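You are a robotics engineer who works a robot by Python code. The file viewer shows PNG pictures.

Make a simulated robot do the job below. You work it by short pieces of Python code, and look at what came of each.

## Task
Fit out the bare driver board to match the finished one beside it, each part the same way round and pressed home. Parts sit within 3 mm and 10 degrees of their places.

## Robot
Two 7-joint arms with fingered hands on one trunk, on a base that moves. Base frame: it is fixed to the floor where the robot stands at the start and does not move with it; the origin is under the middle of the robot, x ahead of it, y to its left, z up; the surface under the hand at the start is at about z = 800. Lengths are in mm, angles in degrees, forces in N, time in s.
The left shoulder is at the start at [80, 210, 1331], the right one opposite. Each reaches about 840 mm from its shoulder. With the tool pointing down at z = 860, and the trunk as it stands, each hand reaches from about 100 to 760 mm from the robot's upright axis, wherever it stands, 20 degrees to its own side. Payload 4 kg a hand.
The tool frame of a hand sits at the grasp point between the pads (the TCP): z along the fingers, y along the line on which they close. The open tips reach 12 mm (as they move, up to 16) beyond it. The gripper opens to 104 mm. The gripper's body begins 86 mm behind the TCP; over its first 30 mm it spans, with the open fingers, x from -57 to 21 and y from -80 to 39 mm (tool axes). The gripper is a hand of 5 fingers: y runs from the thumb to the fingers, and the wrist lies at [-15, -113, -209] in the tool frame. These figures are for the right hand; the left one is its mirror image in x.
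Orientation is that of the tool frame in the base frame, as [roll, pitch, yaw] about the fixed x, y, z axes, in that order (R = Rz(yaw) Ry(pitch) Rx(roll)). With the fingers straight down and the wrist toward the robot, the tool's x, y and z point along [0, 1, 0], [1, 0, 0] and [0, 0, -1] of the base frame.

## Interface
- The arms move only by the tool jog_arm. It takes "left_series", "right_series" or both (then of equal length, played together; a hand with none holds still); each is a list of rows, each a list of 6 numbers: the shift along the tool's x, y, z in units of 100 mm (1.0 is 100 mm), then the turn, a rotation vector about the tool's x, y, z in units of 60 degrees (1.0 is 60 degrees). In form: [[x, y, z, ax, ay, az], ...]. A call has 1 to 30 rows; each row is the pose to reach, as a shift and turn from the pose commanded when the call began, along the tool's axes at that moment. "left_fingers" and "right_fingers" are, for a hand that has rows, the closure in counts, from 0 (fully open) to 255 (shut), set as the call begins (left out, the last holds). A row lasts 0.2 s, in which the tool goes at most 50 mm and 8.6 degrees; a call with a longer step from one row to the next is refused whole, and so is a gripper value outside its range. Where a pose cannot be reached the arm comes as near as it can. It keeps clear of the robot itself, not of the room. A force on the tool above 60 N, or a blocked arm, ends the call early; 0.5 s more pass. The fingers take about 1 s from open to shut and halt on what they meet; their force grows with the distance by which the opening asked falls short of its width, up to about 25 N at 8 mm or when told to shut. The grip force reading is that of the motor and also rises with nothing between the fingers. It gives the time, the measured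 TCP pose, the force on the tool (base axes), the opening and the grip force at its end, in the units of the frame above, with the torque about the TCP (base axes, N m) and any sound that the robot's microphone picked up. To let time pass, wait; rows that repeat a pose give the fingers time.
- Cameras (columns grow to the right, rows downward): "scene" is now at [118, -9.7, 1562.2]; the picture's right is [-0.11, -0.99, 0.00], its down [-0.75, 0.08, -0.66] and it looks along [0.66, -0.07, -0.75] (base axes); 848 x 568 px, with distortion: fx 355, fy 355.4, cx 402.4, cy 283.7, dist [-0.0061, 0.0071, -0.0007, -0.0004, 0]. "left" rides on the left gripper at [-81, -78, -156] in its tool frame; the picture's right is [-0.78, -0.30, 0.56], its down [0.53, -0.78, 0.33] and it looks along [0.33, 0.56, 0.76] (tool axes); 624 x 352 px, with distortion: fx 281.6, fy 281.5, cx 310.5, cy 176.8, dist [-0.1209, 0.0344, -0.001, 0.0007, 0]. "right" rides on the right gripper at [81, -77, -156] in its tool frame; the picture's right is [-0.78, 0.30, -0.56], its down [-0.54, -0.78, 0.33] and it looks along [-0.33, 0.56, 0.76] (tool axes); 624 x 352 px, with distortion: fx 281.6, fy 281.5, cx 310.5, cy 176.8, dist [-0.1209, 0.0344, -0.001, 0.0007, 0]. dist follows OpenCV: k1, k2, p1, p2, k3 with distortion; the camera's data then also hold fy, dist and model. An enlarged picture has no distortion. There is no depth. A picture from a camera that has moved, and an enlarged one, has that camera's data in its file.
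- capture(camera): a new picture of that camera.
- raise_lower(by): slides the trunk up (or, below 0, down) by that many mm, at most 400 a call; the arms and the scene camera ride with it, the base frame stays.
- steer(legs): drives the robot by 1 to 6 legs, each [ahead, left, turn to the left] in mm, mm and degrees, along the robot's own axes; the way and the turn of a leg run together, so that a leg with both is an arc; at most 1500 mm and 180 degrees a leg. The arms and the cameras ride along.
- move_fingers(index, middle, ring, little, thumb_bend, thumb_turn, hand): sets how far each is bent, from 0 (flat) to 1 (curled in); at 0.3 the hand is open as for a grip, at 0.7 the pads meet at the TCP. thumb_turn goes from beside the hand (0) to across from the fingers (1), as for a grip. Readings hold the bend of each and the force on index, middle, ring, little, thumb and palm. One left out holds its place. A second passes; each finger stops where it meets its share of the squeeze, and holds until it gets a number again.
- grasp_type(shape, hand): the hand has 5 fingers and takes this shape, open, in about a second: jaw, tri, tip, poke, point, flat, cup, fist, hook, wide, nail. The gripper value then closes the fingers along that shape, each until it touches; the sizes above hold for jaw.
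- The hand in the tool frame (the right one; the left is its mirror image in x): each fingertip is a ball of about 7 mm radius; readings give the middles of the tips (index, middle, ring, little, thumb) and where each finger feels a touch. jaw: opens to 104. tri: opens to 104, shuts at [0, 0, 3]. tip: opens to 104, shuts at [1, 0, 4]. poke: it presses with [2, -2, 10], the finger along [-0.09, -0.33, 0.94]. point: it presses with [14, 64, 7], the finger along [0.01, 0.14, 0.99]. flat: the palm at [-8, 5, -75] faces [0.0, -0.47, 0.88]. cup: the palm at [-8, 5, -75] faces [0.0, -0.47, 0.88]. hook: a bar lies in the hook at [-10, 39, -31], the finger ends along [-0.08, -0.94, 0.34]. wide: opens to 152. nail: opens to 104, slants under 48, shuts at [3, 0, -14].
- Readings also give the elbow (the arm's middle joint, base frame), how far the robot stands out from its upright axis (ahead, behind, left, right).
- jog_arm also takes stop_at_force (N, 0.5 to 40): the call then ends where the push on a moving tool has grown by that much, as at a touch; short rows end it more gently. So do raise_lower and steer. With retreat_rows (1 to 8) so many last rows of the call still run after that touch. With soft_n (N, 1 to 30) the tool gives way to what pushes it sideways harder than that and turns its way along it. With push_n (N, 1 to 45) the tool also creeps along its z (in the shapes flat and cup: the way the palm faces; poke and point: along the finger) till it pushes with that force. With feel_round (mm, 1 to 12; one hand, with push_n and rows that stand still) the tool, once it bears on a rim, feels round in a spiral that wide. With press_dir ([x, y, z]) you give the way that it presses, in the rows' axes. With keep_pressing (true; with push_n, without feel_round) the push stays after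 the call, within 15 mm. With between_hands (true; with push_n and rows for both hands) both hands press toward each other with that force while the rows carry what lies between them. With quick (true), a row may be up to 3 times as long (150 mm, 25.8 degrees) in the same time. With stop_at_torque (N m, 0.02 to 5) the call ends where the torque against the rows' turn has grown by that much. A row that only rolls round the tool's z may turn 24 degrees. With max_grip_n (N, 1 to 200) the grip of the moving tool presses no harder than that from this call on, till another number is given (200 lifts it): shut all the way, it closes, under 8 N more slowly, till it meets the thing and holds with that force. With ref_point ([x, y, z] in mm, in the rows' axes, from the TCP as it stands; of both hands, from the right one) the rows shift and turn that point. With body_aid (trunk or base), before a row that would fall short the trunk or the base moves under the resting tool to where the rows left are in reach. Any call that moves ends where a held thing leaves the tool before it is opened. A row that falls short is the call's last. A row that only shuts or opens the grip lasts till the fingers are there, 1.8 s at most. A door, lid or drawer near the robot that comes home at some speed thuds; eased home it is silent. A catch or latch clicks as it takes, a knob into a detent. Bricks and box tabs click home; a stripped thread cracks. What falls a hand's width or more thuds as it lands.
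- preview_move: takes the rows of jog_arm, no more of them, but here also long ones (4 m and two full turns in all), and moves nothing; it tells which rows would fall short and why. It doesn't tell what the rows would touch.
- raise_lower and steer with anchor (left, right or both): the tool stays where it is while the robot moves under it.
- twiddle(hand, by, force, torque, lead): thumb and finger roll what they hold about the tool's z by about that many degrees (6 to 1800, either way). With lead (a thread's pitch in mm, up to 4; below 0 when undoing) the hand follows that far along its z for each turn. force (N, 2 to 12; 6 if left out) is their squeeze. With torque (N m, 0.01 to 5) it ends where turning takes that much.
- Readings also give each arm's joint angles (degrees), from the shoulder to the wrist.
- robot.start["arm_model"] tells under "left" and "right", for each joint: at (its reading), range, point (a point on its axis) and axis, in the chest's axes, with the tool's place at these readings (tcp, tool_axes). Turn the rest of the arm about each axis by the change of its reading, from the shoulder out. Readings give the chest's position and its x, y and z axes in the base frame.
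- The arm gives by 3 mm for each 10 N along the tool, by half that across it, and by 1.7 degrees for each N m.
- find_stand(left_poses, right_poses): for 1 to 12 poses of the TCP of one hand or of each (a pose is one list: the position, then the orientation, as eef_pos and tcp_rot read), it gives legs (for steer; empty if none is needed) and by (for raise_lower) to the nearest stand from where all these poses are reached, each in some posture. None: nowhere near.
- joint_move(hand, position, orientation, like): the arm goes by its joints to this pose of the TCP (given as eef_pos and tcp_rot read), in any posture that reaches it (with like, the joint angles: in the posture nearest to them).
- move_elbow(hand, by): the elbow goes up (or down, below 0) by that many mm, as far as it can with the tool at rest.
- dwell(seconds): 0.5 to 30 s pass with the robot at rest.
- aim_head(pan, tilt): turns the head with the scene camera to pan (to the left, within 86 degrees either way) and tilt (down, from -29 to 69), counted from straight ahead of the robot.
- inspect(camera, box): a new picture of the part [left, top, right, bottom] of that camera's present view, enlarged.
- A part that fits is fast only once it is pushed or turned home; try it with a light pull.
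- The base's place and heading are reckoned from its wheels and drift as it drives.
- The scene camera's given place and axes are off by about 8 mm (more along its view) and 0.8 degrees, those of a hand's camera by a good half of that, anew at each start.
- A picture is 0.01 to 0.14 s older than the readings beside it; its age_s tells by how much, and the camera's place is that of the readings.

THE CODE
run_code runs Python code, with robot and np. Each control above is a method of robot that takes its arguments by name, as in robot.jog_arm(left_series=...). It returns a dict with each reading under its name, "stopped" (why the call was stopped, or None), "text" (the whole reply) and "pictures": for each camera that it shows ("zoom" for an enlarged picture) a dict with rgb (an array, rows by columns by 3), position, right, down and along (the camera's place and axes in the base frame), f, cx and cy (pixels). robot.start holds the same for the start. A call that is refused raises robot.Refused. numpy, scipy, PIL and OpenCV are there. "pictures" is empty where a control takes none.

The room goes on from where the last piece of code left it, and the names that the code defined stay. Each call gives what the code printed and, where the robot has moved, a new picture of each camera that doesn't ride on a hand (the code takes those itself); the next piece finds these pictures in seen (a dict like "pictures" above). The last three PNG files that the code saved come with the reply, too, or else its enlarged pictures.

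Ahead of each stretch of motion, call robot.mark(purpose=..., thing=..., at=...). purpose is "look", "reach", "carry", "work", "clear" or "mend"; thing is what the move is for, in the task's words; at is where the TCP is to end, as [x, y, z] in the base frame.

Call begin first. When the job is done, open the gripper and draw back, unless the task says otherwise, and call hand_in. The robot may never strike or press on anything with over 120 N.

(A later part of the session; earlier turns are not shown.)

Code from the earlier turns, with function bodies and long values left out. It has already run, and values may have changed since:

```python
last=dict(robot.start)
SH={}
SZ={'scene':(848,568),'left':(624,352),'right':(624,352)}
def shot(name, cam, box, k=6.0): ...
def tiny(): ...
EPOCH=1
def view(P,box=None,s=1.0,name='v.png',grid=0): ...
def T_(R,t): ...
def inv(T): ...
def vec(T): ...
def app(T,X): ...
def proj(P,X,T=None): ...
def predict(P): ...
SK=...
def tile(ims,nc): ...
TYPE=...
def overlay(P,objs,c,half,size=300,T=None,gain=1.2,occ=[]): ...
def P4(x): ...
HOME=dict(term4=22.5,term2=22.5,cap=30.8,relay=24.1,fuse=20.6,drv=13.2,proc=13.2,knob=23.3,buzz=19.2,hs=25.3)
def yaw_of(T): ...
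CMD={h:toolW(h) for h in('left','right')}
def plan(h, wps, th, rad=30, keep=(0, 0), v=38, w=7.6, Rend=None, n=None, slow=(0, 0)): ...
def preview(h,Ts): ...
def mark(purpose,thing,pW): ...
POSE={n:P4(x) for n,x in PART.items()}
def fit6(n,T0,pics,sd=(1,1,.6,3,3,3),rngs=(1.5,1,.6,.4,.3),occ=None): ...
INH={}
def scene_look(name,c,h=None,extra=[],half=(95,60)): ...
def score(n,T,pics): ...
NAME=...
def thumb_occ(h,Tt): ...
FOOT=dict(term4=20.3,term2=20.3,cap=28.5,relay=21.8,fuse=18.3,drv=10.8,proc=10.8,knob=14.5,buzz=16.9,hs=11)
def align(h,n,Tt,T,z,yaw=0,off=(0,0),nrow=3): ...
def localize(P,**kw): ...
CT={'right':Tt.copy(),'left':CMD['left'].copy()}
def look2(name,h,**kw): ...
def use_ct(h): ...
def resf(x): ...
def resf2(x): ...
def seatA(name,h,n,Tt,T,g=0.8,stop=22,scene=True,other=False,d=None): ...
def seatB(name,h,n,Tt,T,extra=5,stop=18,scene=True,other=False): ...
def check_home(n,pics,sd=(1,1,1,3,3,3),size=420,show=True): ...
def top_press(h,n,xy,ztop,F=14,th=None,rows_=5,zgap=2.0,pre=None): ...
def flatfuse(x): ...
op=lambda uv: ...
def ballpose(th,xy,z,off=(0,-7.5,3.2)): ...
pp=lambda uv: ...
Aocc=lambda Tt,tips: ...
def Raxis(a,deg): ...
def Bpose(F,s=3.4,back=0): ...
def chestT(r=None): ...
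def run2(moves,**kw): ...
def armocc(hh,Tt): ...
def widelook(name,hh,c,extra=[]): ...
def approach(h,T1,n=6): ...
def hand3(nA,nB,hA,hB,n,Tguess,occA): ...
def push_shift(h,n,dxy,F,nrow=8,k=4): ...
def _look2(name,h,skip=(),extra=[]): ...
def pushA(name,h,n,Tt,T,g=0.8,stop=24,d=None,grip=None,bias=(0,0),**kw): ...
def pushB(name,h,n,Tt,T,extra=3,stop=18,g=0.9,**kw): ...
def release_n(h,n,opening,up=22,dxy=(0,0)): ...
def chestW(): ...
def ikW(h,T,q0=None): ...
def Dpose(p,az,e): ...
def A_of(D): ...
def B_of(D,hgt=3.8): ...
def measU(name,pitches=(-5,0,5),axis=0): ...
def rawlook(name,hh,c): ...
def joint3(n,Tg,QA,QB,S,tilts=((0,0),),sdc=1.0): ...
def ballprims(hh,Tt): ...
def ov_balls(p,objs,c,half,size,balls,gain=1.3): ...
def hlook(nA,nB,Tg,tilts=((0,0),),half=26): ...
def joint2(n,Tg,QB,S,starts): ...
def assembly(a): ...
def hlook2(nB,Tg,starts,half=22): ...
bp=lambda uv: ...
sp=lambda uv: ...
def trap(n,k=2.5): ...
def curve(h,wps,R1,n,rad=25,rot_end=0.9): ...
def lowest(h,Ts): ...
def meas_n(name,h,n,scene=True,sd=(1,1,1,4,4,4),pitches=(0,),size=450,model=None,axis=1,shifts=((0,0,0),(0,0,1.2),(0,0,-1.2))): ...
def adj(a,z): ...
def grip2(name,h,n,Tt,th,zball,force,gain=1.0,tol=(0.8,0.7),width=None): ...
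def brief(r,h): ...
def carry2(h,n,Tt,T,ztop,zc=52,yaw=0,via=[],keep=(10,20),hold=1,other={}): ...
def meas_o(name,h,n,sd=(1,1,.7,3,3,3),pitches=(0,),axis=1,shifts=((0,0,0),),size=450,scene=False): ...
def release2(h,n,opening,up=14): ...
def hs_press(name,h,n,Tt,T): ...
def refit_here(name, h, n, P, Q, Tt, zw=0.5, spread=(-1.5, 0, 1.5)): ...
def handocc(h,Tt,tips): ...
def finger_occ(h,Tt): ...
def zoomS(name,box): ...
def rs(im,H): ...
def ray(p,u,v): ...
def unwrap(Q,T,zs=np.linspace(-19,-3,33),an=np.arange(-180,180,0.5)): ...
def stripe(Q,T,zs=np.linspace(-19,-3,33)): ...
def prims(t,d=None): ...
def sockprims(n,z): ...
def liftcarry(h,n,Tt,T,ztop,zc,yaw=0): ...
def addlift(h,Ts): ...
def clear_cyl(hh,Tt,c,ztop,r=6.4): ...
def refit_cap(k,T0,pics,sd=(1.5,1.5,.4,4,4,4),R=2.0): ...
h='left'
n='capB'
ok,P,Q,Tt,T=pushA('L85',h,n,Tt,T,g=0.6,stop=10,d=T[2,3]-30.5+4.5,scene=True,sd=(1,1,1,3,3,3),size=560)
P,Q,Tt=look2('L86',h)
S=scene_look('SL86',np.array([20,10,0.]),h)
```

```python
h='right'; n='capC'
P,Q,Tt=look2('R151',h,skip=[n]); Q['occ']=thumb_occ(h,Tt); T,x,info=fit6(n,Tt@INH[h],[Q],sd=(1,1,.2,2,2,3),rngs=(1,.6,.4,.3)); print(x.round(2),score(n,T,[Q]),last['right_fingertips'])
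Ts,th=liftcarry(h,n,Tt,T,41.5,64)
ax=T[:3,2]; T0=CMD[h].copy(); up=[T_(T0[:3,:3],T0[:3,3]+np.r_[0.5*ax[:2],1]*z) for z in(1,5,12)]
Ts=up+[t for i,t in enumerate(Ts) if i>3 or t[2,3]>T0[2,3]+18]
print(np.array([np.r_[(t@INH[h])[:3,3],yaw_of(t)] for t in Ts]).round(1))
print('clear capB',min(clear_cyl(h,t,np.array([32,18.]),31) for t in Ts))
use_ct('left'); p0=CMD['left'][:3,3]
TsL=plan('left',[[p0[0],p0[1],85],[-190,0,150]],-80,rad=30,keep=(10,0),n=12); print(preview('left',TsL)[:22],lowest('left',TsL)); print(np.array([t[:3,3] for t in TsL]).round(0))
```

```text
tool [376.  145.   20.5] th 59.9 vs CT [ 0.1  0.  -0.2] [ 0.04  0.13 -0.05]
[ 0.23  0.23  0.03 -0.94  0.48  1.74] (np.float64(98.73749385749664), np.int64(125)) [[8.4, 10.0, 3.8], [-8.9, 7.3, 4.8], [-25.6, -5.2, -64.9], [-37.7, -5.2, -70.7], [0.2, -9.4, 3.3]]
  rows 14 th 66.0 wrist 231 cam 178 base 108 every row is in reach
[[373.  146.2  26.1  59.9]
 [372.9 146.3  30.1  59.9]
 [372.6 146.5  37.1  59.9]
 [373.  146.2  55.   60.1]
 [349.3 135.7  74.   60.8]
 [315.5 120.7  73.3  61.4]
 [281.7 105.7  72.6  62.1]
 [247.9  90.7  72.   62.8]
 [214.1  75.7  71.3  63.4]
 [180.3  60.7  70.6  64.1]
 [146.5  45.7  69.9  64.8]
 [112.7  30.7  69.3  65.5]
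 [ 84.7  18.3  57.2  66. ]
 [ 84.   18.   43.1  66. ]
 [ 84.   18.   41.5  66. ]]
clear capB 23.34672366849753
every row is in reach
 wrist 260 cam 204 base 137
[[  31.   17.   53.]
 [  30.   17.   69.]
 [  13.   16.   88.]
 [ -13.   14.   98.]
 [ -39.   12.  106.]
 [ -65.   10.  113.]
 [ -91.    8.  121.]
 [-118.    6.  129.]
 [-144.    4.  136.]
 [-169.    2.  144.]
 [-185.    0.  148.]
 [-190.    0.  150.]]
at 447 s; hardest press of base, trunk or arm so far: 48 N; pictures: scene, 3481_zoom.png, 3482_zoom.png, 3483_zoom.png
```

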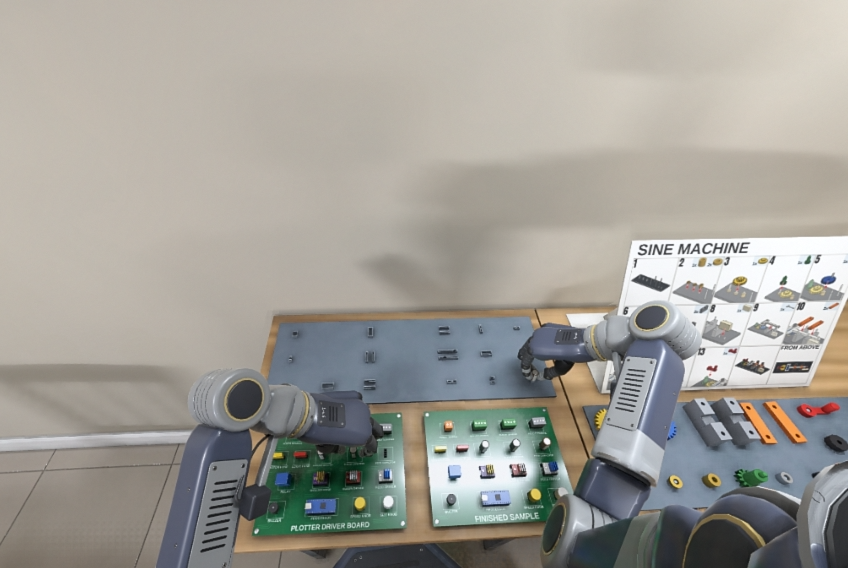

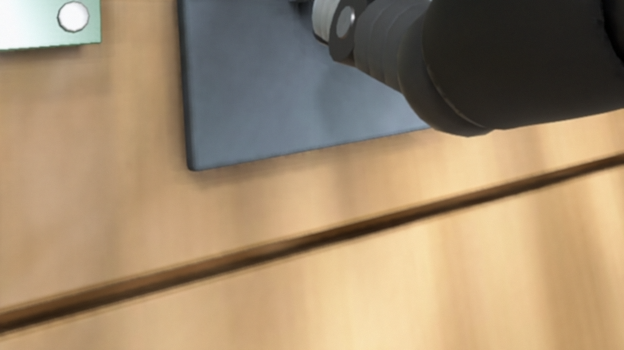

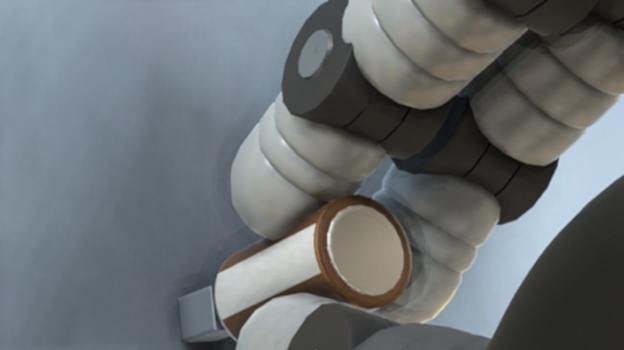

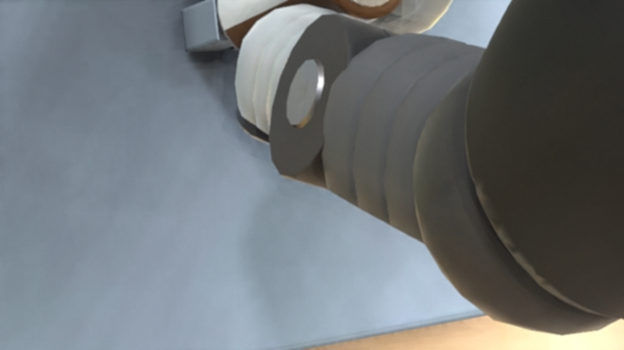

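```python
mark('carry',NAME[n],Ts[-1][:3,3]); r=run2({h:(Ts+[Ts[-1]],None),'left':(TsL,None)})
P,Q,Tt,T=meas_o('R152',h,n,sd=(1,1,.5,3,3,3),shifts=((0,0,0),(1,0,0),(-1,0,0)),size=480,scene=True); print(last['right_fingertips'])
```

```text
r t 451.3 W [86.3 16.6 35.8] F [-0.4, 0.2, -1.1] w 3.7 ff 7.2 7.0 10.1 elb z 137 
l t 451.3 W [-190.     3.5  148.6] F [0.5, -0.1, 0.5] w 20.9 ff 0.0 0.0 0.0 elb z 190 
  tool [86.3 15.2 36.3] th 66.3 vs CT [-0.4 -2.  -0.5] [0.07 0.08 0.27]
   cand [194.4 292. ] [83.74 16.07 41.24] yaw 2.4 tilt [0.43 0.16]
  in-hand change [ 0.2  0.1  0.2 -0.2  0.4  2.1] scores [[128.0, 151.0], [21.0, 72.0], [45.0, 69.0]] balls [array([-10.4,  -3.9,  -7.9]), array([11.2, -4. , -8.9])]
  off [-0.26 -1.93] foot [-0.48 -2.01 12.74]
[[8.4, 10.0, 3.8], [-8.9, 7.3, 4.8], [-25.6, -5.2, -64.9], [-37.7, -5.2, -70.7], [-1.0, -9.5, 3.3]]
at 451 s; hardest press of base, trunk or arm so far: 48 N; pictures: scene, v.png
```

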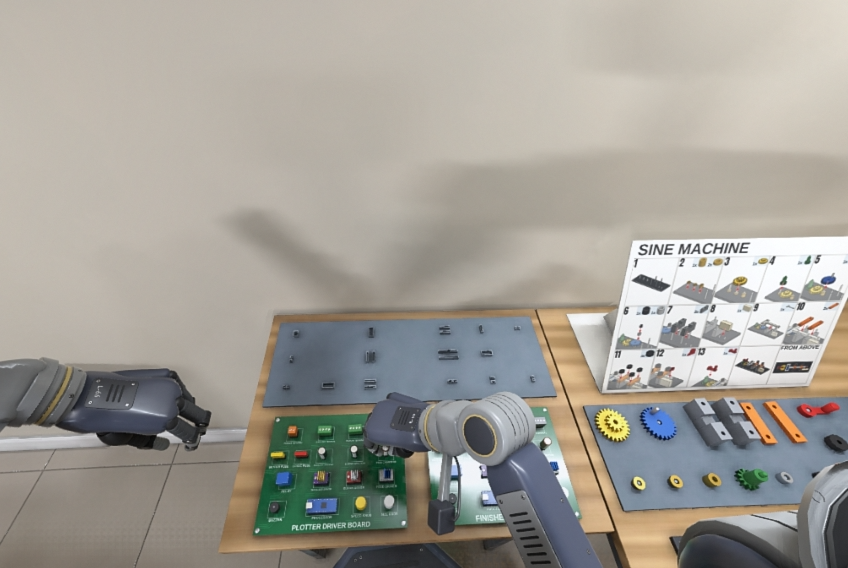

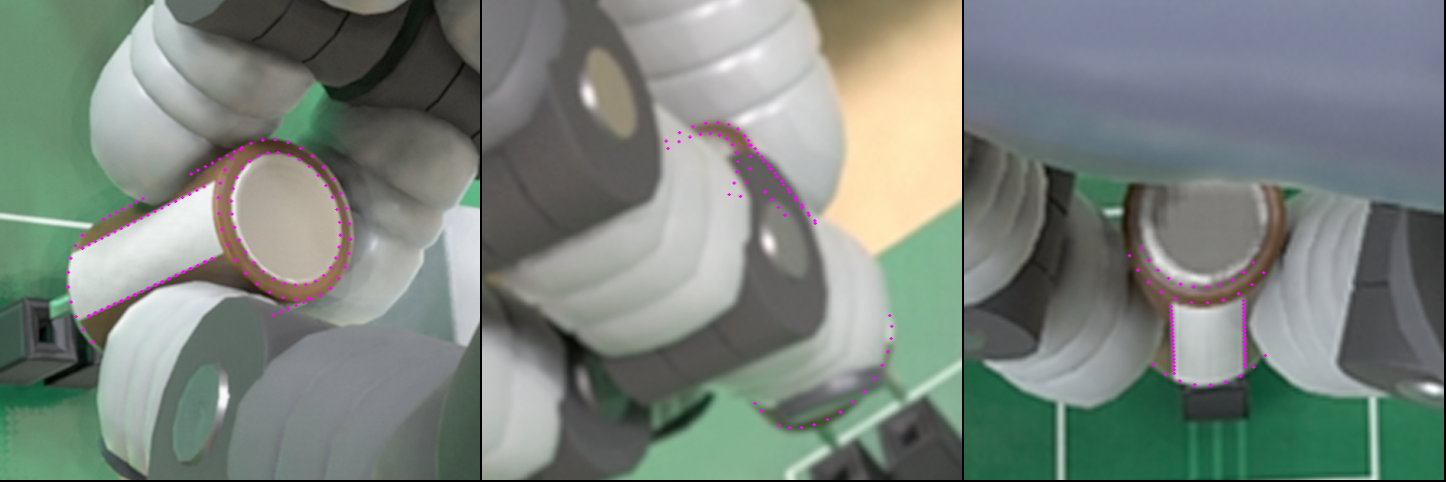

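```python
r=align(h,n,Tt,T,39.6,yaw=0.5,off=(-0.1,-0.4))
P,Q,Tt,T=meas_o('R153',h,n,sd=(1,1,.5,3,3,3),size=480,scene=True)
```

```text
r t 452.4 W [86.6 17.6 35.5] F [1.2, -0.6, -0.2] w 3.7 ff 7.2 7.0 10.1 elb z 140 
  tool [86.5 16.2 34.8] th 64.5 vs CT [ 0.  -0.9 -0. ] [ 0.17 -0.15  0.28]
   cand [200.6 284. ] [83.96 17.18 39.57] yaw 0.7 tilt [-0.13 -0.09]
  in-hand change [-0.   0.1 -0.1 -0.   0.1  0.1] scores [[127.0, 151.0], [26.0, 73.0], [48.0, 60.0]] balls [array([-10.4,  -4. ,  -7.8]), array([11.3, -4.1, -8.8])]
  off [-0.04 -0.82] foot [ 0.02 -0.78 11.07]
at 452 s; hardest press of base, trunk or arm so far: 48 N; pictures: scene, v.png
```

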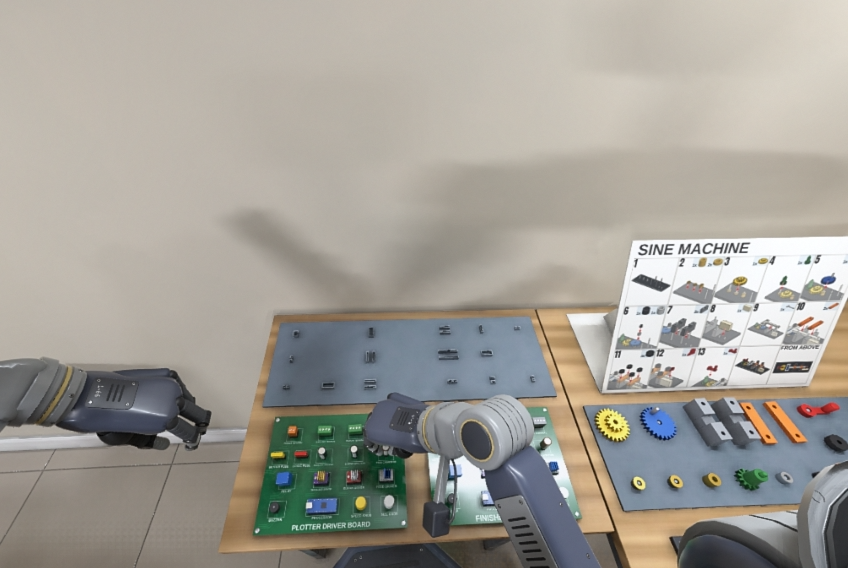

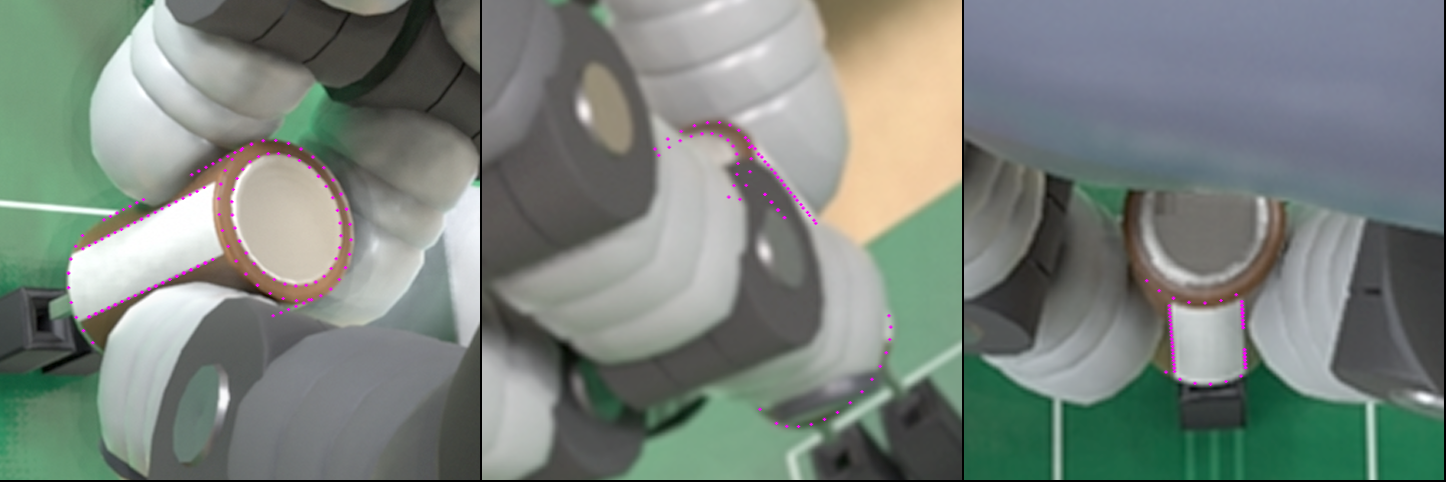

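```python
ok,P,Q,Tt,T=pushA('R154',h,n,Tt,T,g=0.8,stop=10,d=T[2,3]-30.5+4.5,scene=True,sd=(1,1,1,3,3,3),size=560); print(last['right_fingertips'])
```

```text
r t 454.5 W [86.5 18.2 24.7] F [-0.2, -0.1, 9.1] w 4.1 ff 8.3 7.7 11.5 elb z 134 ['heard: snap']
  tool [86.5 17.4 24.6] th 64.5 vs CT [0.  0.6 3.4] [ 0.19  0.3  -0.08]
   cand [156.7 225. ] [84.08 18.57 30.11] yaw 0.0 tilt [-0.13  1.32]
   cand [156.7 225. ] [84.09 18.57 30.11] yaw -0.0 tilt [-0.13  1.31]
  in-hand change [ 0.1  0.2  0.7 -1.6 -0.3 -0.6] scores [[99.0, 117.0], [57.0, 108.0]] balls [array([-9. , -5.8, -8.4]), array([11.1, -4. , -9.7])]
  off [0.08 0.57] foot [ 0.15 -0.08  1.61]
SNAP
[[9.3, 8.0, 3.4], [-8.9, 7.3, 4.8], [-25.6, -5.2, -64.9], [-37.7, -5.2, -70.7], [-1.0, -9.5, 3.3]]
at 455 s; hardest press of base, trunk or arm so far: 48 N; pictures: scene, v.png
```

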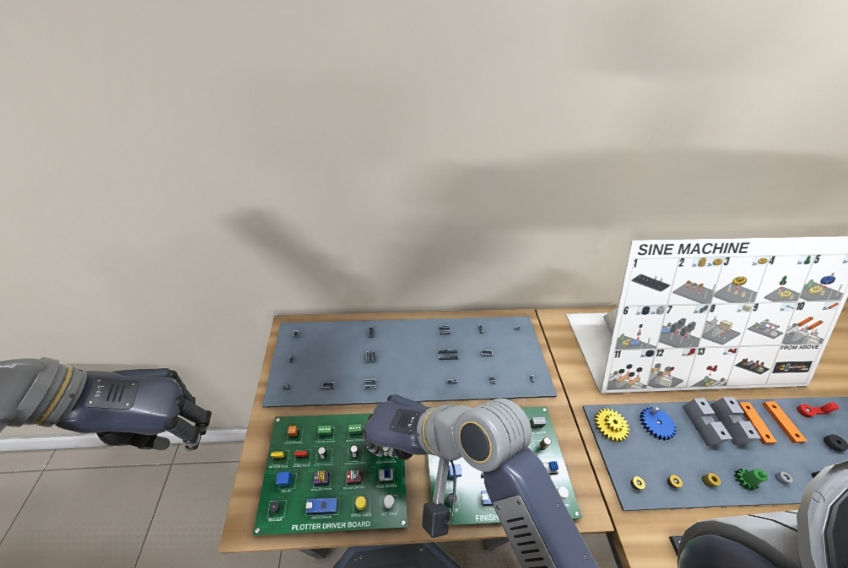

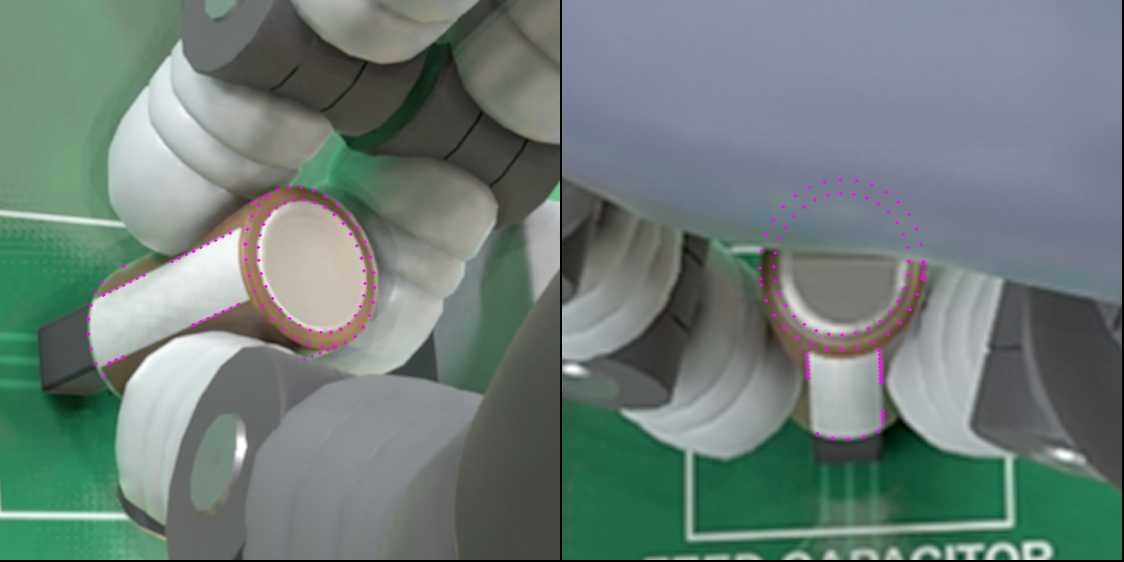

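```python
r=release2(h,n,20,up=24)
P,Q,Tt=look2('R155',h); Q['occ']=finger_occ(h,Tt); S=scene_look('SR155',np.array([40,10,0.]),h)
Tc=check_home(n,[Q,S]); PRlast=P
use_ct('right'); p0=CMD['right'][:3,3]
TsR=plan('right',[[p0[0],p0[1],90],[440,50,150]],75,rad=30,keep=(10,0)); print(len(TsR),preview('right',TsR)[:22],lowest('right',TsR)); print(np.array([t[:3,3] for t in TsR]).round(0))
print(app(TsR[-1],[-15,-113,-209]),app(TsR[-1],[-58,74,0]),app(TsR[-1],[-58,-80,-86]))
```

```text
r t 455.8 W [87.  18.4 50.1] F [-0.4, 0.0, 1.4] w 20.3 ff 0.1 0.0 0.1 elb z 135 
  tool [86.4 17.7 50.2] th 64.5 vs CT [-0.1  0.9  0.9] [ 0.   -0.01 -0.03]
  home check capC [-0.05  0.42 -0.63 -1.06 -0.24  0.96] [[140.0, 160.0], [102.0, 145.0]]
13 every row is in reach
 wrist 257 cam 206 base 136
[[ 86.  17.  57.]
 [ 90.  18.  79.]
 [121.  20.  95.]
 [157.  24. 102.]
 [194.  27. 108.]
 [230.  31. 114.]
 [267.  34. 121.]
 [303.  37. 127.]
 [340.  41. 133.]
 [376.  44. 139.]
 [411.  47. 145.]
 [433.  49. 149.]
 [440.  50. 150.]]
[553.03  35.24 359.  ] [383.53 125.18 150.  ] [532.29  85.32 236.  ]
at 456 s; hardest press of base, trunk or arm so far: 48 N; pictures: scene, v.png
```

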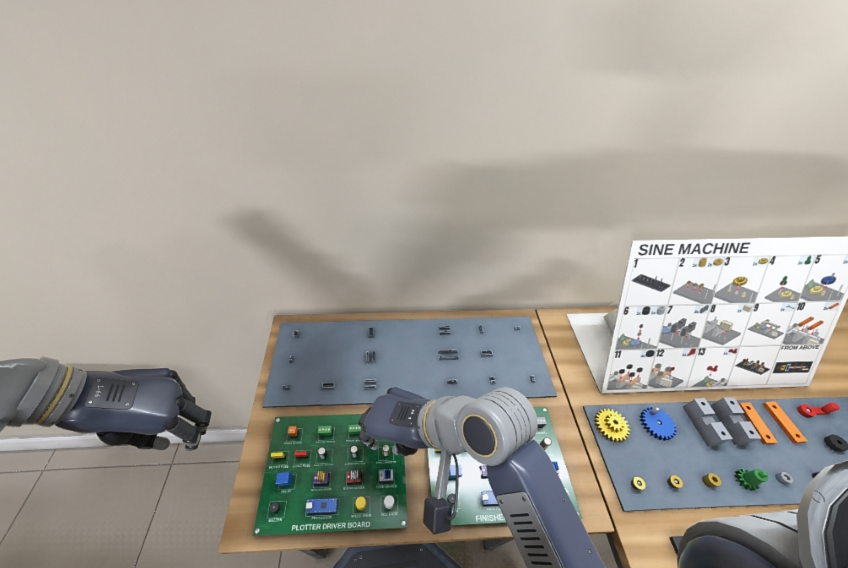

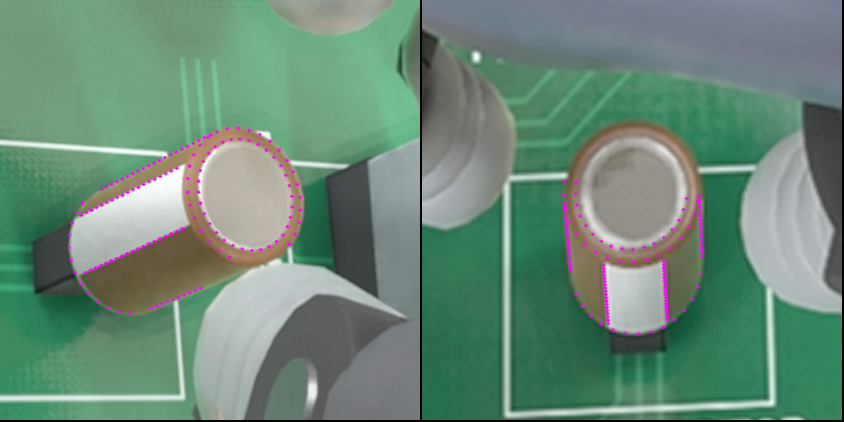

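```python
def full_look(name,cam,box,others=True):
    O=shot(name,cam,box,6); O['T']=predict(O); oc=[]
    for hh in('left','right'):
        if hh!=cam: oc+=handocc(hh,CT[hh],last[hh+'_fingertips'])
    localize(O,extra=oc,sd=(1.5,.25)); return O
def bbox(cam,pts):
    p=robot.capture(camera=cam)['pictures'][cam]; p['cam']=cam; p['epoch']=1; p['T']=predict(p); q=app(inv(p['T']),np.array(pts,float)); xy=q[:,:2]/q[:,2:]; r2=(xy**2).sum(1,keepdims=True)
    uv=xy*(1-0.1209*r2+0.0344*r2*r2)*281.6+[310.5,176.8] if cam!='scene' else xy*355+[402.4,283.7]
    return [max(0,uv[:,0].min()),max(0,uv[:,1].min()),min(SZ[cam][0],uv[:,0].max()),min(SZ[cam][1],uv[:,1].max())]
cor=[[x,y,z] for x in(-115,115) for y in(-80,80) for z in(0,30)]
VR=full_look('VR1','right',bbox('right',cor)); VL=full_look('VL1','left',bbox('left',cor))
print(VR['rgb'].shape,VL['rgb'].shape)
view(rs(VR['rgb'],1000),name='a.png'); view(rs(VL['rgb'],1000),name='b.png')
```

```text
(1837, 1520, 3) (1164, 978, 3)
at 456 s; hardest press of base, trunk or arm so far: 48 N; pictures: a.png, b.png
```

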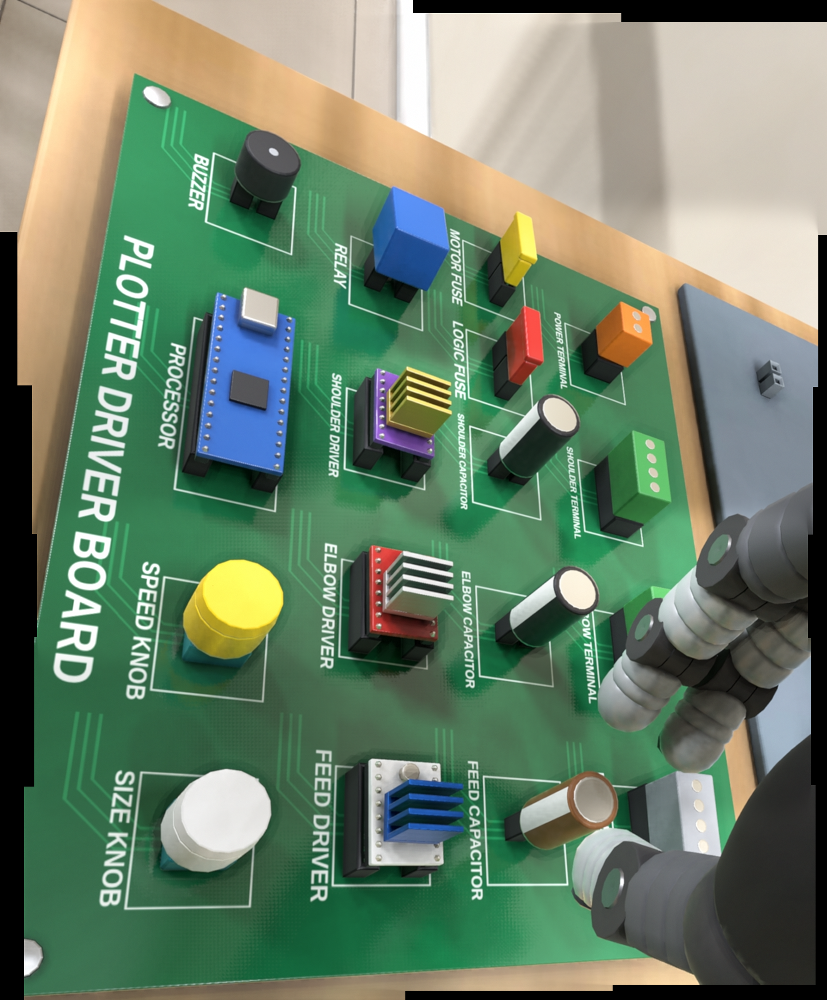

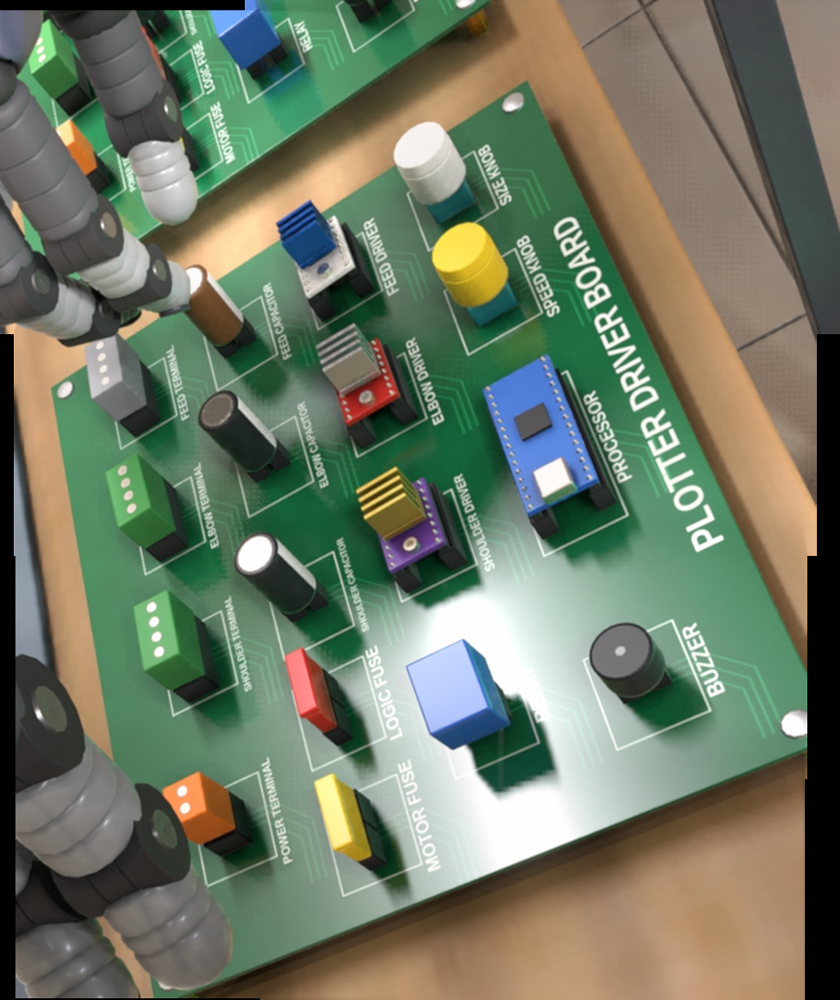

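```python
VS=scene_look('VS1',np.array([0,0,0.]),None,half=(90,68))
for O,cam in((VR,'right'),(VL,'left')):
    O['occ']=[o for hh in('left','right') for o in handocc(hh,CT[hh],last[hh+'_fingertips'])]
base={id(O):list(O['occ']) for O in(VR,VL,VS)}
RES={}
for k in SK:
    T0=P4([*SK[k],HOME[TYPE[k]],0])
    for O in(VR,VL,VS): O['occ']=base[id(O)]+[(POSE[j],prims(TYPE[j])) for j in SK if j!=k and POSE.get(j) is not None]
    Tk,x,info=fit6(k,T0,[VR,VL,VS],sd=(1.5,1.5,1.5,4,4,4),rngs=(1.5,1,.6,.4,.3)); RES[k]=Tk
    print('%-7s'%k,x.round(1),[np.round(score(k,Tk,[p])).astype(int).tolist() for p in(VR,VL,VS)])
tiny()
```

```text
orange  [ 0.2  0.8  0.7 -2.3  1.3  0.4] [[97, 134], [56, 89], [107, 134]]
greenA  [-0.1 -0.2 -0.3  0.5  0.2 -1.1] [[122, 181], [133, 181], [139, 181]]
greenB  [-0.2  0.2 -0.5 -0.5  0.3  2.5] [[19, 33], [142, 181], [86, 118]]
grey    [ 0.2  0.1 -0.5 -0.1  0.4 -1.1] [[63, 96], [101, 181], [0, 0]]
fuseY   [-1.3  0.2  0.2  0.4 -4.3 -0.4] [[72, 150], [63, 130], [73, 124]]
fuseR   [ 0.1  0.3  0.   0.1  0.2 -0.2] [[68, 145], [72, 134], [71, 118]]
capA    [ 0.1 -0.1 -0.2 -0.3 -0.  -0.6] [[146, 177], [118, 177], [123, 176]]
capB    [ 0.1  0.6 -0.3 -1.2 -0.1 -0.8] [[137, 177], [136, 176], [123, 177]]
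capC    [ 0.   0.2 -0.5 -0.4  0.   0.5] [[135, 158], [80, 130], [97, 156]]
relay   [-2.6  0.2  0.2 -1.5 -7.2  0.2] [[87, 147], [120, 147], [80, 147]]
purple  [-0.2  0.3 -0.6 -2.5  0.6  0.2] [[90, 99], [61, 113], [57, 120]]
red     [-0.1 -0.  -0.5 -0.3 -0.5  1. ] [[87, 102], [73, 114], [73, 120]]
white   [-0.   0.4 -0.5 -1.9 -0.2  1.1] [[85, 112], [65, 117], [72, 104]]
buzz    [ 0.2  0.1 -0.5 -1.7  0.2  0. ] [[56, 73], [52, 74], [23, 73]]
proc    [ 0.6 -0.1  0.5  0.9  2.8 -0.2] [[187, 259], [154, 260], [161, 260]]
knobY   [ 0.1  0.1  0.5 -0.5 -0.7 -0. ] [[56, 73], [45, 74], [47, 73]]
knobW   [ 0.1  0.1  0.4 -0.5 -0.4 -0. ] [[60, 72], [46, 74], [49, 74]]
hsG     [-0.   0.9  0.3 -2.9 -0.1  0.7] [[94, 146], [72, 154], [121, 154]]
hsS     [-0.1  0.   0.3 -0.4 -0.6 -0.3] [[99, 147], [75, 154], [124, 154]]
hsB     [-0.   1.   0.4 -2.3 -0.3 -0.7] [[117, 151], [78, 154], [103, 154]]
at 456 s; hardest press of base, trunk or arm so far: 48 N; pictures: t.png
```

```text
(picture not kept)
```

```python
def show3(k,pics,half=18,size=420,T2=None):
    T0=P4([*SK[k],HOME[TYPE[k]],0]); o=[]
    for Tx in(RES[k],T0):
        o+=[overlay(p,[(Tx,prims(TYPE[k]))],T0[:3,3]-[0,0,8],half,size=size,gain=1.2) for p in pics]
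    return tile(o,len(pics))
view(show3('relay',[VR,VL,VS]),name='a.png'); view(show3('proc',[VR,VL,VS],half=28,size=480),name='b.png'); print(prims('relay'),HOME['relay'],FOOT['relay'])
```

```text
[('box', array([ -9.31,  -7.47, -15.11]), array([9.31, 7.47, 0.  ]), 'tvb')] 24.1 21.8
at 456 s; hardest press of base, trunk or arm so far: 48 N; pictures: a.png, b.png
```

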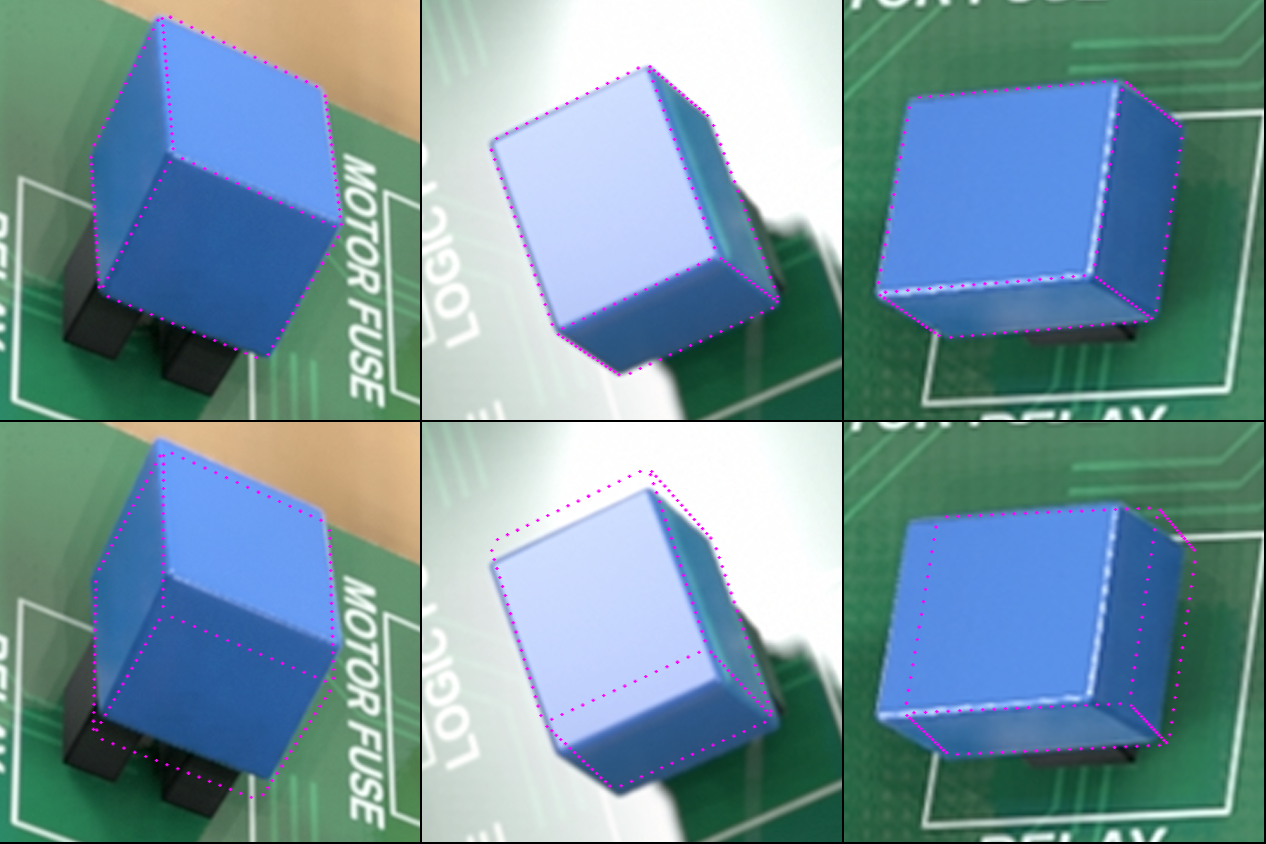

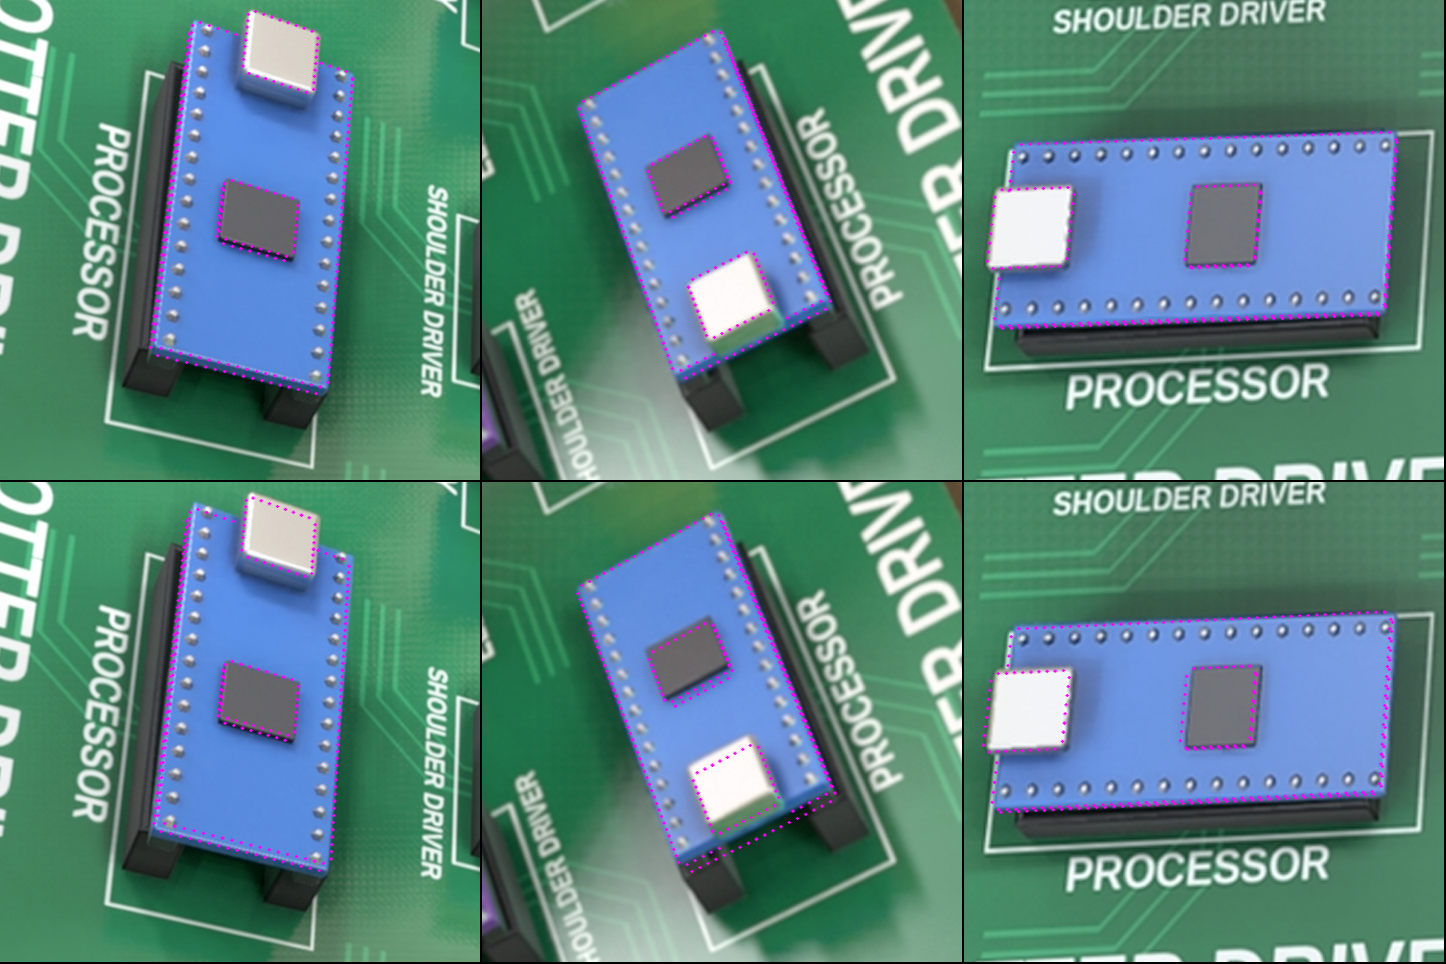

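```python
names=[k for k,p in SH.items() if p.get('loc') and p.get('epoch')==EPOCH or (p.get('loc') and p.get('cam')=='scene')]
print(len(SH),len(names)); 
def inview(p,c,m=40):
    uv=proj(p,np.array(c,float)); H_,W_=p['rgb'].shape[:2]; return m<uv[0]<W_-m and m<uv[1]<H_-m and app(inv(p['T']),np.array(c,float))[2]>0
sc=[k for k in names if SH[k]['cam']=='scene' and inview(SH[k],[-75,-18,20])]
print([(k,round(SH[k]['read'].get('time',0)) ) for k in sc])
print([k for k in last.keys()])
```

```text
535 309
[('S0', 0), ('S1', 5), ('S8', 24), ('S9', 27), ('S10', 31), ('S11', 37), ('S12', 41), ('S13', 43), ('S14', 45), ('S15', 49), ('SL21', 61), ('SL22', 63), ('SL23', 64), ('SL24', 66), ('SL25', 68), ('SL26', 69), ('SL27', 71), ('SL28', 74), ('SL29', 75), ('SL30', 80), ('SL31', 81), ('S38', 102), ('SL45', 125), ('SL46a0', 126), ('SL46p', 128), ('SL47', 130), ('SR51', 143), ('SR52a0', 144), ('SR52p', 146), ('SR53', 148), ('SR56', 159), ('SR57a0', 160), ('SR57a1', 161), ('SR57p', 163), ('SR57q', 164), ('SR61', 179), ('SR62', 180), ('SR63p', 182), ('SR64q', 183), ('SR65', 185), ('SR66', 188), ('SR67', 191), ('SR69', 194), ('SL52', 231), ('SL53', 233), ('SL54p', 234), ('SL55q', 236), ('SL56', 237), ('SL57', 241), ('SL58', 243), ('SR84', 256), ('SR85', 257), ('SR86', 259), ('SR87', 260), ('SR88', 263), ('SR102', 299), ('SR103', 300), ('SR104', 302), ('SR105', 303), ('SR106', 310), ('SR110', 316), ('SR111', 318), ('SR112', 319), ('SR113', 322), ('SR117', 333), ('SR128', 366), ('SR131', 375), ('SR132', 376), ('SR133', 378), ('SR134', 379), ('SR137', 392), ('SR138', 393), ('SR139', 395), ('SR140', 402), ('SR142', 410), ('SL75', 426), ('SL76', 427), ('SL77', 428), ('SL78', 430), ('SL79', 431), ('SL83', 442), ('SL84', 444), ('SL85', 446), ('SL86', 447), ('SR152', 451), ('SR153', 452),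 ('SR154', 454), ('SR155', 456), ('VS1', 456)]
['stopped', 'text', 'time', 'left_eef_pos', 'left_tcp_rot', 'left_force', 'left_wrist_torque', 'left_gripper_width', 'left_gripper_force', 'left_shape', 'left_bend', 'left_finger forces', 'left_fingertips', 'left_joint angles', 'left_elbow', 'right_eef_pos', 'right_tcp_rot', 'right_force', 'right_wrist_torque', 'right_gripper_width', 'right_gripper_force', 'right_shape', 'right_bend', 'right_finger forces', 'right_fingertips', 'right_joint angles', 'right_elbow', "right joints allow a turn about the tool's z of", 'trunk travel left (down, up)', 'robot x, y, heading', 'stands out', 'chest position', 'chest axes', 'head pan, tilt', 'hardest press of base, trunk or arm so far', 'pictures']
at 456 s; hardest press of base, trunk or arm so far: 48 N; pictures: none, as the robot has not moved
```

```python
def hist(k,names,sd=(1.5,1.5,.3,4,4,3)):
    T0=P4([*SK[k],HOME[TYPE[k]],0])
    for nm in names:
        p=dict(SH[nm]); p['occ']=[]
        if not inview(p,T0[:3,3]): continue
        o=[]
        for Ti in(T0,RES[k]):
            Tk,x,info=fit6(k,Ti,[p],sd=sd,rngs=(1,.6,.4,.3)); o.append((score(k,Tk,[p]),Tk))
        o.sort(key=lambda a:-a[0][0]); s,Tk=o[0]
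        if s[0]>0.45*s[1]: print('%-7s t%4d'%(nm,p['read']['time']),vec(inv(T0)@Tk).round(1),np.round(s))
hist('relay',[k for k in sc if SH[k]['read'].get('time',0)>180][::2])
```

```text
SR69    t 194 [-0.3 -0.1  0.5 -0.8 -2.1 -0.9] [ 99. 147.]
SL57    t 240 [-0.1 -0.   0.  -0.6 -0.4 -1.1] [ 67. 147.]
SR84    t 256 [-0.4 -0.2  0.  -0.2 -1.6 -0.7] [ 80. 147.]
SR86    t 258 [-0.3 -0.2  0.5 -0.4 -2.  -0.8] [ 82. 147.]
SR88    t 262 [-2.9 -0.1  0.2 -0.2 -9.5 -0.2] [ 77. 147.]
SR103   t 300 [-2.7 -0.   0.3 -0.6 -8.5  0.5] [ 97. 147.]
SR105   t 302 [-2.7 -0.   0.3 -0.5 -8.6  0.6] [ 99. 147.]
SR110   t 315 [-2.7 -0.1  0.3 -0.5 -8.4  0.7] [ 99. 147.]
SR112   t 319 [-2.7 -0.1  0.3 -0.5 -8.5  0.7] [ 97. 147.]
SR117   t 333 [-2.7 -0.1  0.3 -0.5 -8.6  0.7] [103. 147.]
SR131   t 375 [-2.7 -0.   0.3 -0.6 -8.5  0.5] [ 96. 147.]
SR133   t 378 [-2.7 -0.   0.3 -0.6 -8.5  0.5] [ 98. 147.]
SR137   t 392 [-2.7 -0.   0.3 -0.6 -8.5  0.5] [ 97. 147.]
SR139   t 395 [-2.7 -0.   0.3 -0.6 -8.5  0.4] [ 98. 147.]
SL76    t 427 [-2.8  0.3  0.2 -2.2 -8.8 -0. ] [ 96. 147.]
SL78    t 429 [-2.9  0.3  0.2 -2.1 -9.4 -0.4] [ 98. 147.]
SL83    t 442 [-2.8  0.3  0.2 -2.1 -8.8 -0.3] [ 99. 147.]
SL85    t 445 [-2.8  0.3  0.2 -2.2 -8.1  0.1] [103. 147.]
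SR152   t 451 [-2.8  0.3  0.2 -2.1 -9.  -0.2] [ 99. 147.]
SR154   t 454 [-2.8  0.3  0.2 -2.  -8.8 -0.2] [ 95. 147.]
VS1     t 455 [-2.8  0.3  0.2 -2.2 -8.5 -0. ] [ 98. 147.]
at 456 s; hardest press of base, trunk or arm so far: 48 N; pictures: none, as the robot has not moved
```

```python
allsc=[k for k in names if SH[k]['cam']=='scene']
print('proc'); hist('proc',[k for k in allsc if 40<SH[k]['read'].get('time',0)][::5],sd=(1.5,1.5,.6,4,4,3))
print('orange'); hist('orange',[k for k in allsc if 100<SH[k]['read'].get('time',0)][::6])
print('fuseY'); hist('fuseY',[k for k in allsc if 200<SH[k]['read'].get('time',0)][::6])
for k in('R86','R87','R88','R89'):
    if k in SH: print(k,SH[k]['read']['time'],{a:b for a,b in SH[k]['read'].items() if a in('heard','sound','right_force','right_gripper_width','right_shape')})
```

```text
proc
SR61    t 179 [ 0.8 -0.3  0.9  2.7  2.5 -0.1] [132. 260.]
SR66    t 187 [ 0.8 -0.2  0.9  2.3  4.6 -0.4] [153. 260.]
SR84    t 256 [ 0.8 -0.1  0.9  1.8  4.4 -0.5] [141. 260.]
SR106   t 309 [ 0.6 -0.2  0.8  2.5  3.4 -0.2] [168. 260.]
SR134   t 379 [ 0.6 -0.2  0.8  4.2  2.9 -0.3] [178. 260.]
SL79    t 431 [ 0.6 -0.3  0.9  4.   6.   0.2] [159. 260.]
SR152   t 451 [ 0.4 -0.1  0.3  2.9  2.3 -0.4] [174. 260.]
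orange
SR51    t 143 [ 0.   0.9  0.  -2.3  0.5 -0.6] [103. 134.]
SR85    t 257 [ 0.1  1.   0.  -2.1  0.7  0.2] [ 93. 134.]
SR97    t 288 [-0.   1.   0.  -2.4  0.2 -1.4] [100. 134.]
SR105   t 302 [ 0.1  1.   0.  -2.7  0.7 -0.8] [114. 134.]
SR117   t 333 [ 0.2  0.8  0.7 -2.6  0.7 -0.6] [116. 134.]
SR137   t 392 [ 0.   1.   0.  -2.6  0.7 -0.6] [117. 134.]
VS1     t 455 [ 0.1  1.   0.  -2.5  0.6  0.1] [115. 134.]
fuseY
SR85    t 257 [-1.4  0.3  0.2  0.4 -5.1 -0.7] [ 76. 124.]
SR105   t 302 [-1.2  0.3  0.2  0.5 -4.8 -0.5] [ 76. 124.]
SR117   t 333 [-1.3  0.3  0.2  0.6 -4.9 -0.4] [ 78. 124.]
SR137   t 392 [-1.3  0.3  0.2  0.5 -4.9 -0.3] [ 76. 124.]
SL76    t 427 [-1.4  0.3  0.2  0.4 -5.5 -0.7] [ 83. 124.]
VS1     t 455 [-1.3  0.1  0.2  0.9 -4.8 -1.1] [ 75. 124.]
R86 258.7 {'right_force': [0.0, -0.7, 8.8], 'right_gripper_width': 14.0, 'right_shape': 'nail'}
R87 260.3 {'right_force': [-0.6, -4.5, 18.0], 'right_gripper_width': 15.0, 'right_shape': 'nail', 'heard': 'snap'}
R88 262.8 {'right_force': [-0.5, -1.0, 0.6], 'right_gripper_width': 30.2, 'right_shape': 'nail'}
at 456 s; hardest press of base, trunk or arm so far: 48 N; pictures: none, as the robot has not moved
```

```python
print(HOME,FOOT); print(prims('term2')); print(prims('term4')); print(prims('proc'))
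view(show3('orange',[VR,VL,VS],half=16),name='a.png'); view(show3('fuseY',[VR,VL,VS],half=16),name='b.png')
```

```text
{'term4': 22.5, 'term2': 22.5, 'cap': 30.8, 'relay': 24.1, 'fuse': 20.6, 'drv': 13.2, 'proc': 13.2, 'knob': 23.3, 'buzz': 19.2, 'hs': 25.4, 'caps': 30.8} {'term4': 20.3, 'term2': 20.3, 'cap': 28.5, 'relay': 21.8, 'fuse': 19.0, 'drv': 10.8, 'proc': 10.8, 'knob': 14.5, 'buzz': 16.9, 'hs': 11.3, 'drvU': 10.8, 'caps': 28.5}
[('box', array([ -6.  ,  -5.88, -13.61]), array([6.  , 5.88, 0.  ]), 'tvb'), ('cyl', array([-2.54,  0.  ]), (0, 0.28, 1.66), 't'), ('cyl', array([2.54, 0.  ]), (0, 0.28, 1.66), 't'), ('box', array([ -4.05,   5.92, -10.07]), array([-1.03,  5.94, -5.17]), 'tvb'), ('box', array([  1.03,   5.92, -10.07]), array([ 4.05,  5.94, -5.17]), 'tvb')]
[('box', array([-11.04,  -5.85, -13.32]), array([11.04,  5.85,  0.  ]), 'tvb'), ('cyl', array([-7.62,  0.  ]), (0, 0.49, 1.65), 't'), ('cyl', array([-2.54,  0.  ]), (0, 0.49, 1.65), 't'), ('cyl', array([2.54, 0.  ]), (0, 0.49, 1.65), 't'), ('cyl', array([7.62, 0.  ]), (0, 0.49, 1.65), 't'), ('box', array([-9.18,  5.9 , -9.74]), array([-6.07,  5.92, -4.8 ]), 'tvb'), ('box', array([-4.09,  5.9 , -9.74]), array([-0.99,  5.92, -4.8 ]), 'tvb'), ('box', array([ 0.99,  5.9 , -9.74]), array([ 4.09,  5.92, -4.8 ]), 'tvb'), ('box', array([ 6.07,  5.9 , -9.74]), array([ 9.18,  5.92, -4.8 ]), 'tvb')]
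[('box', array([-21.93,  -8.95,  -1.6 ]), array([21.93,  8.95,  0.  ]), 'tb'), ('box', array([-1.02, -3.94,  0.  ]), array([6.86, 3.94, 1.  ]), 'tb'), ('box', array([-22.91,  -3.86,   0.  ]), array([-13.98,   3.86,   3.77]), 't')]
at 456 s; hardest press of base, trunk or arm so far: 48 N; pictures: a.png, b.png
```

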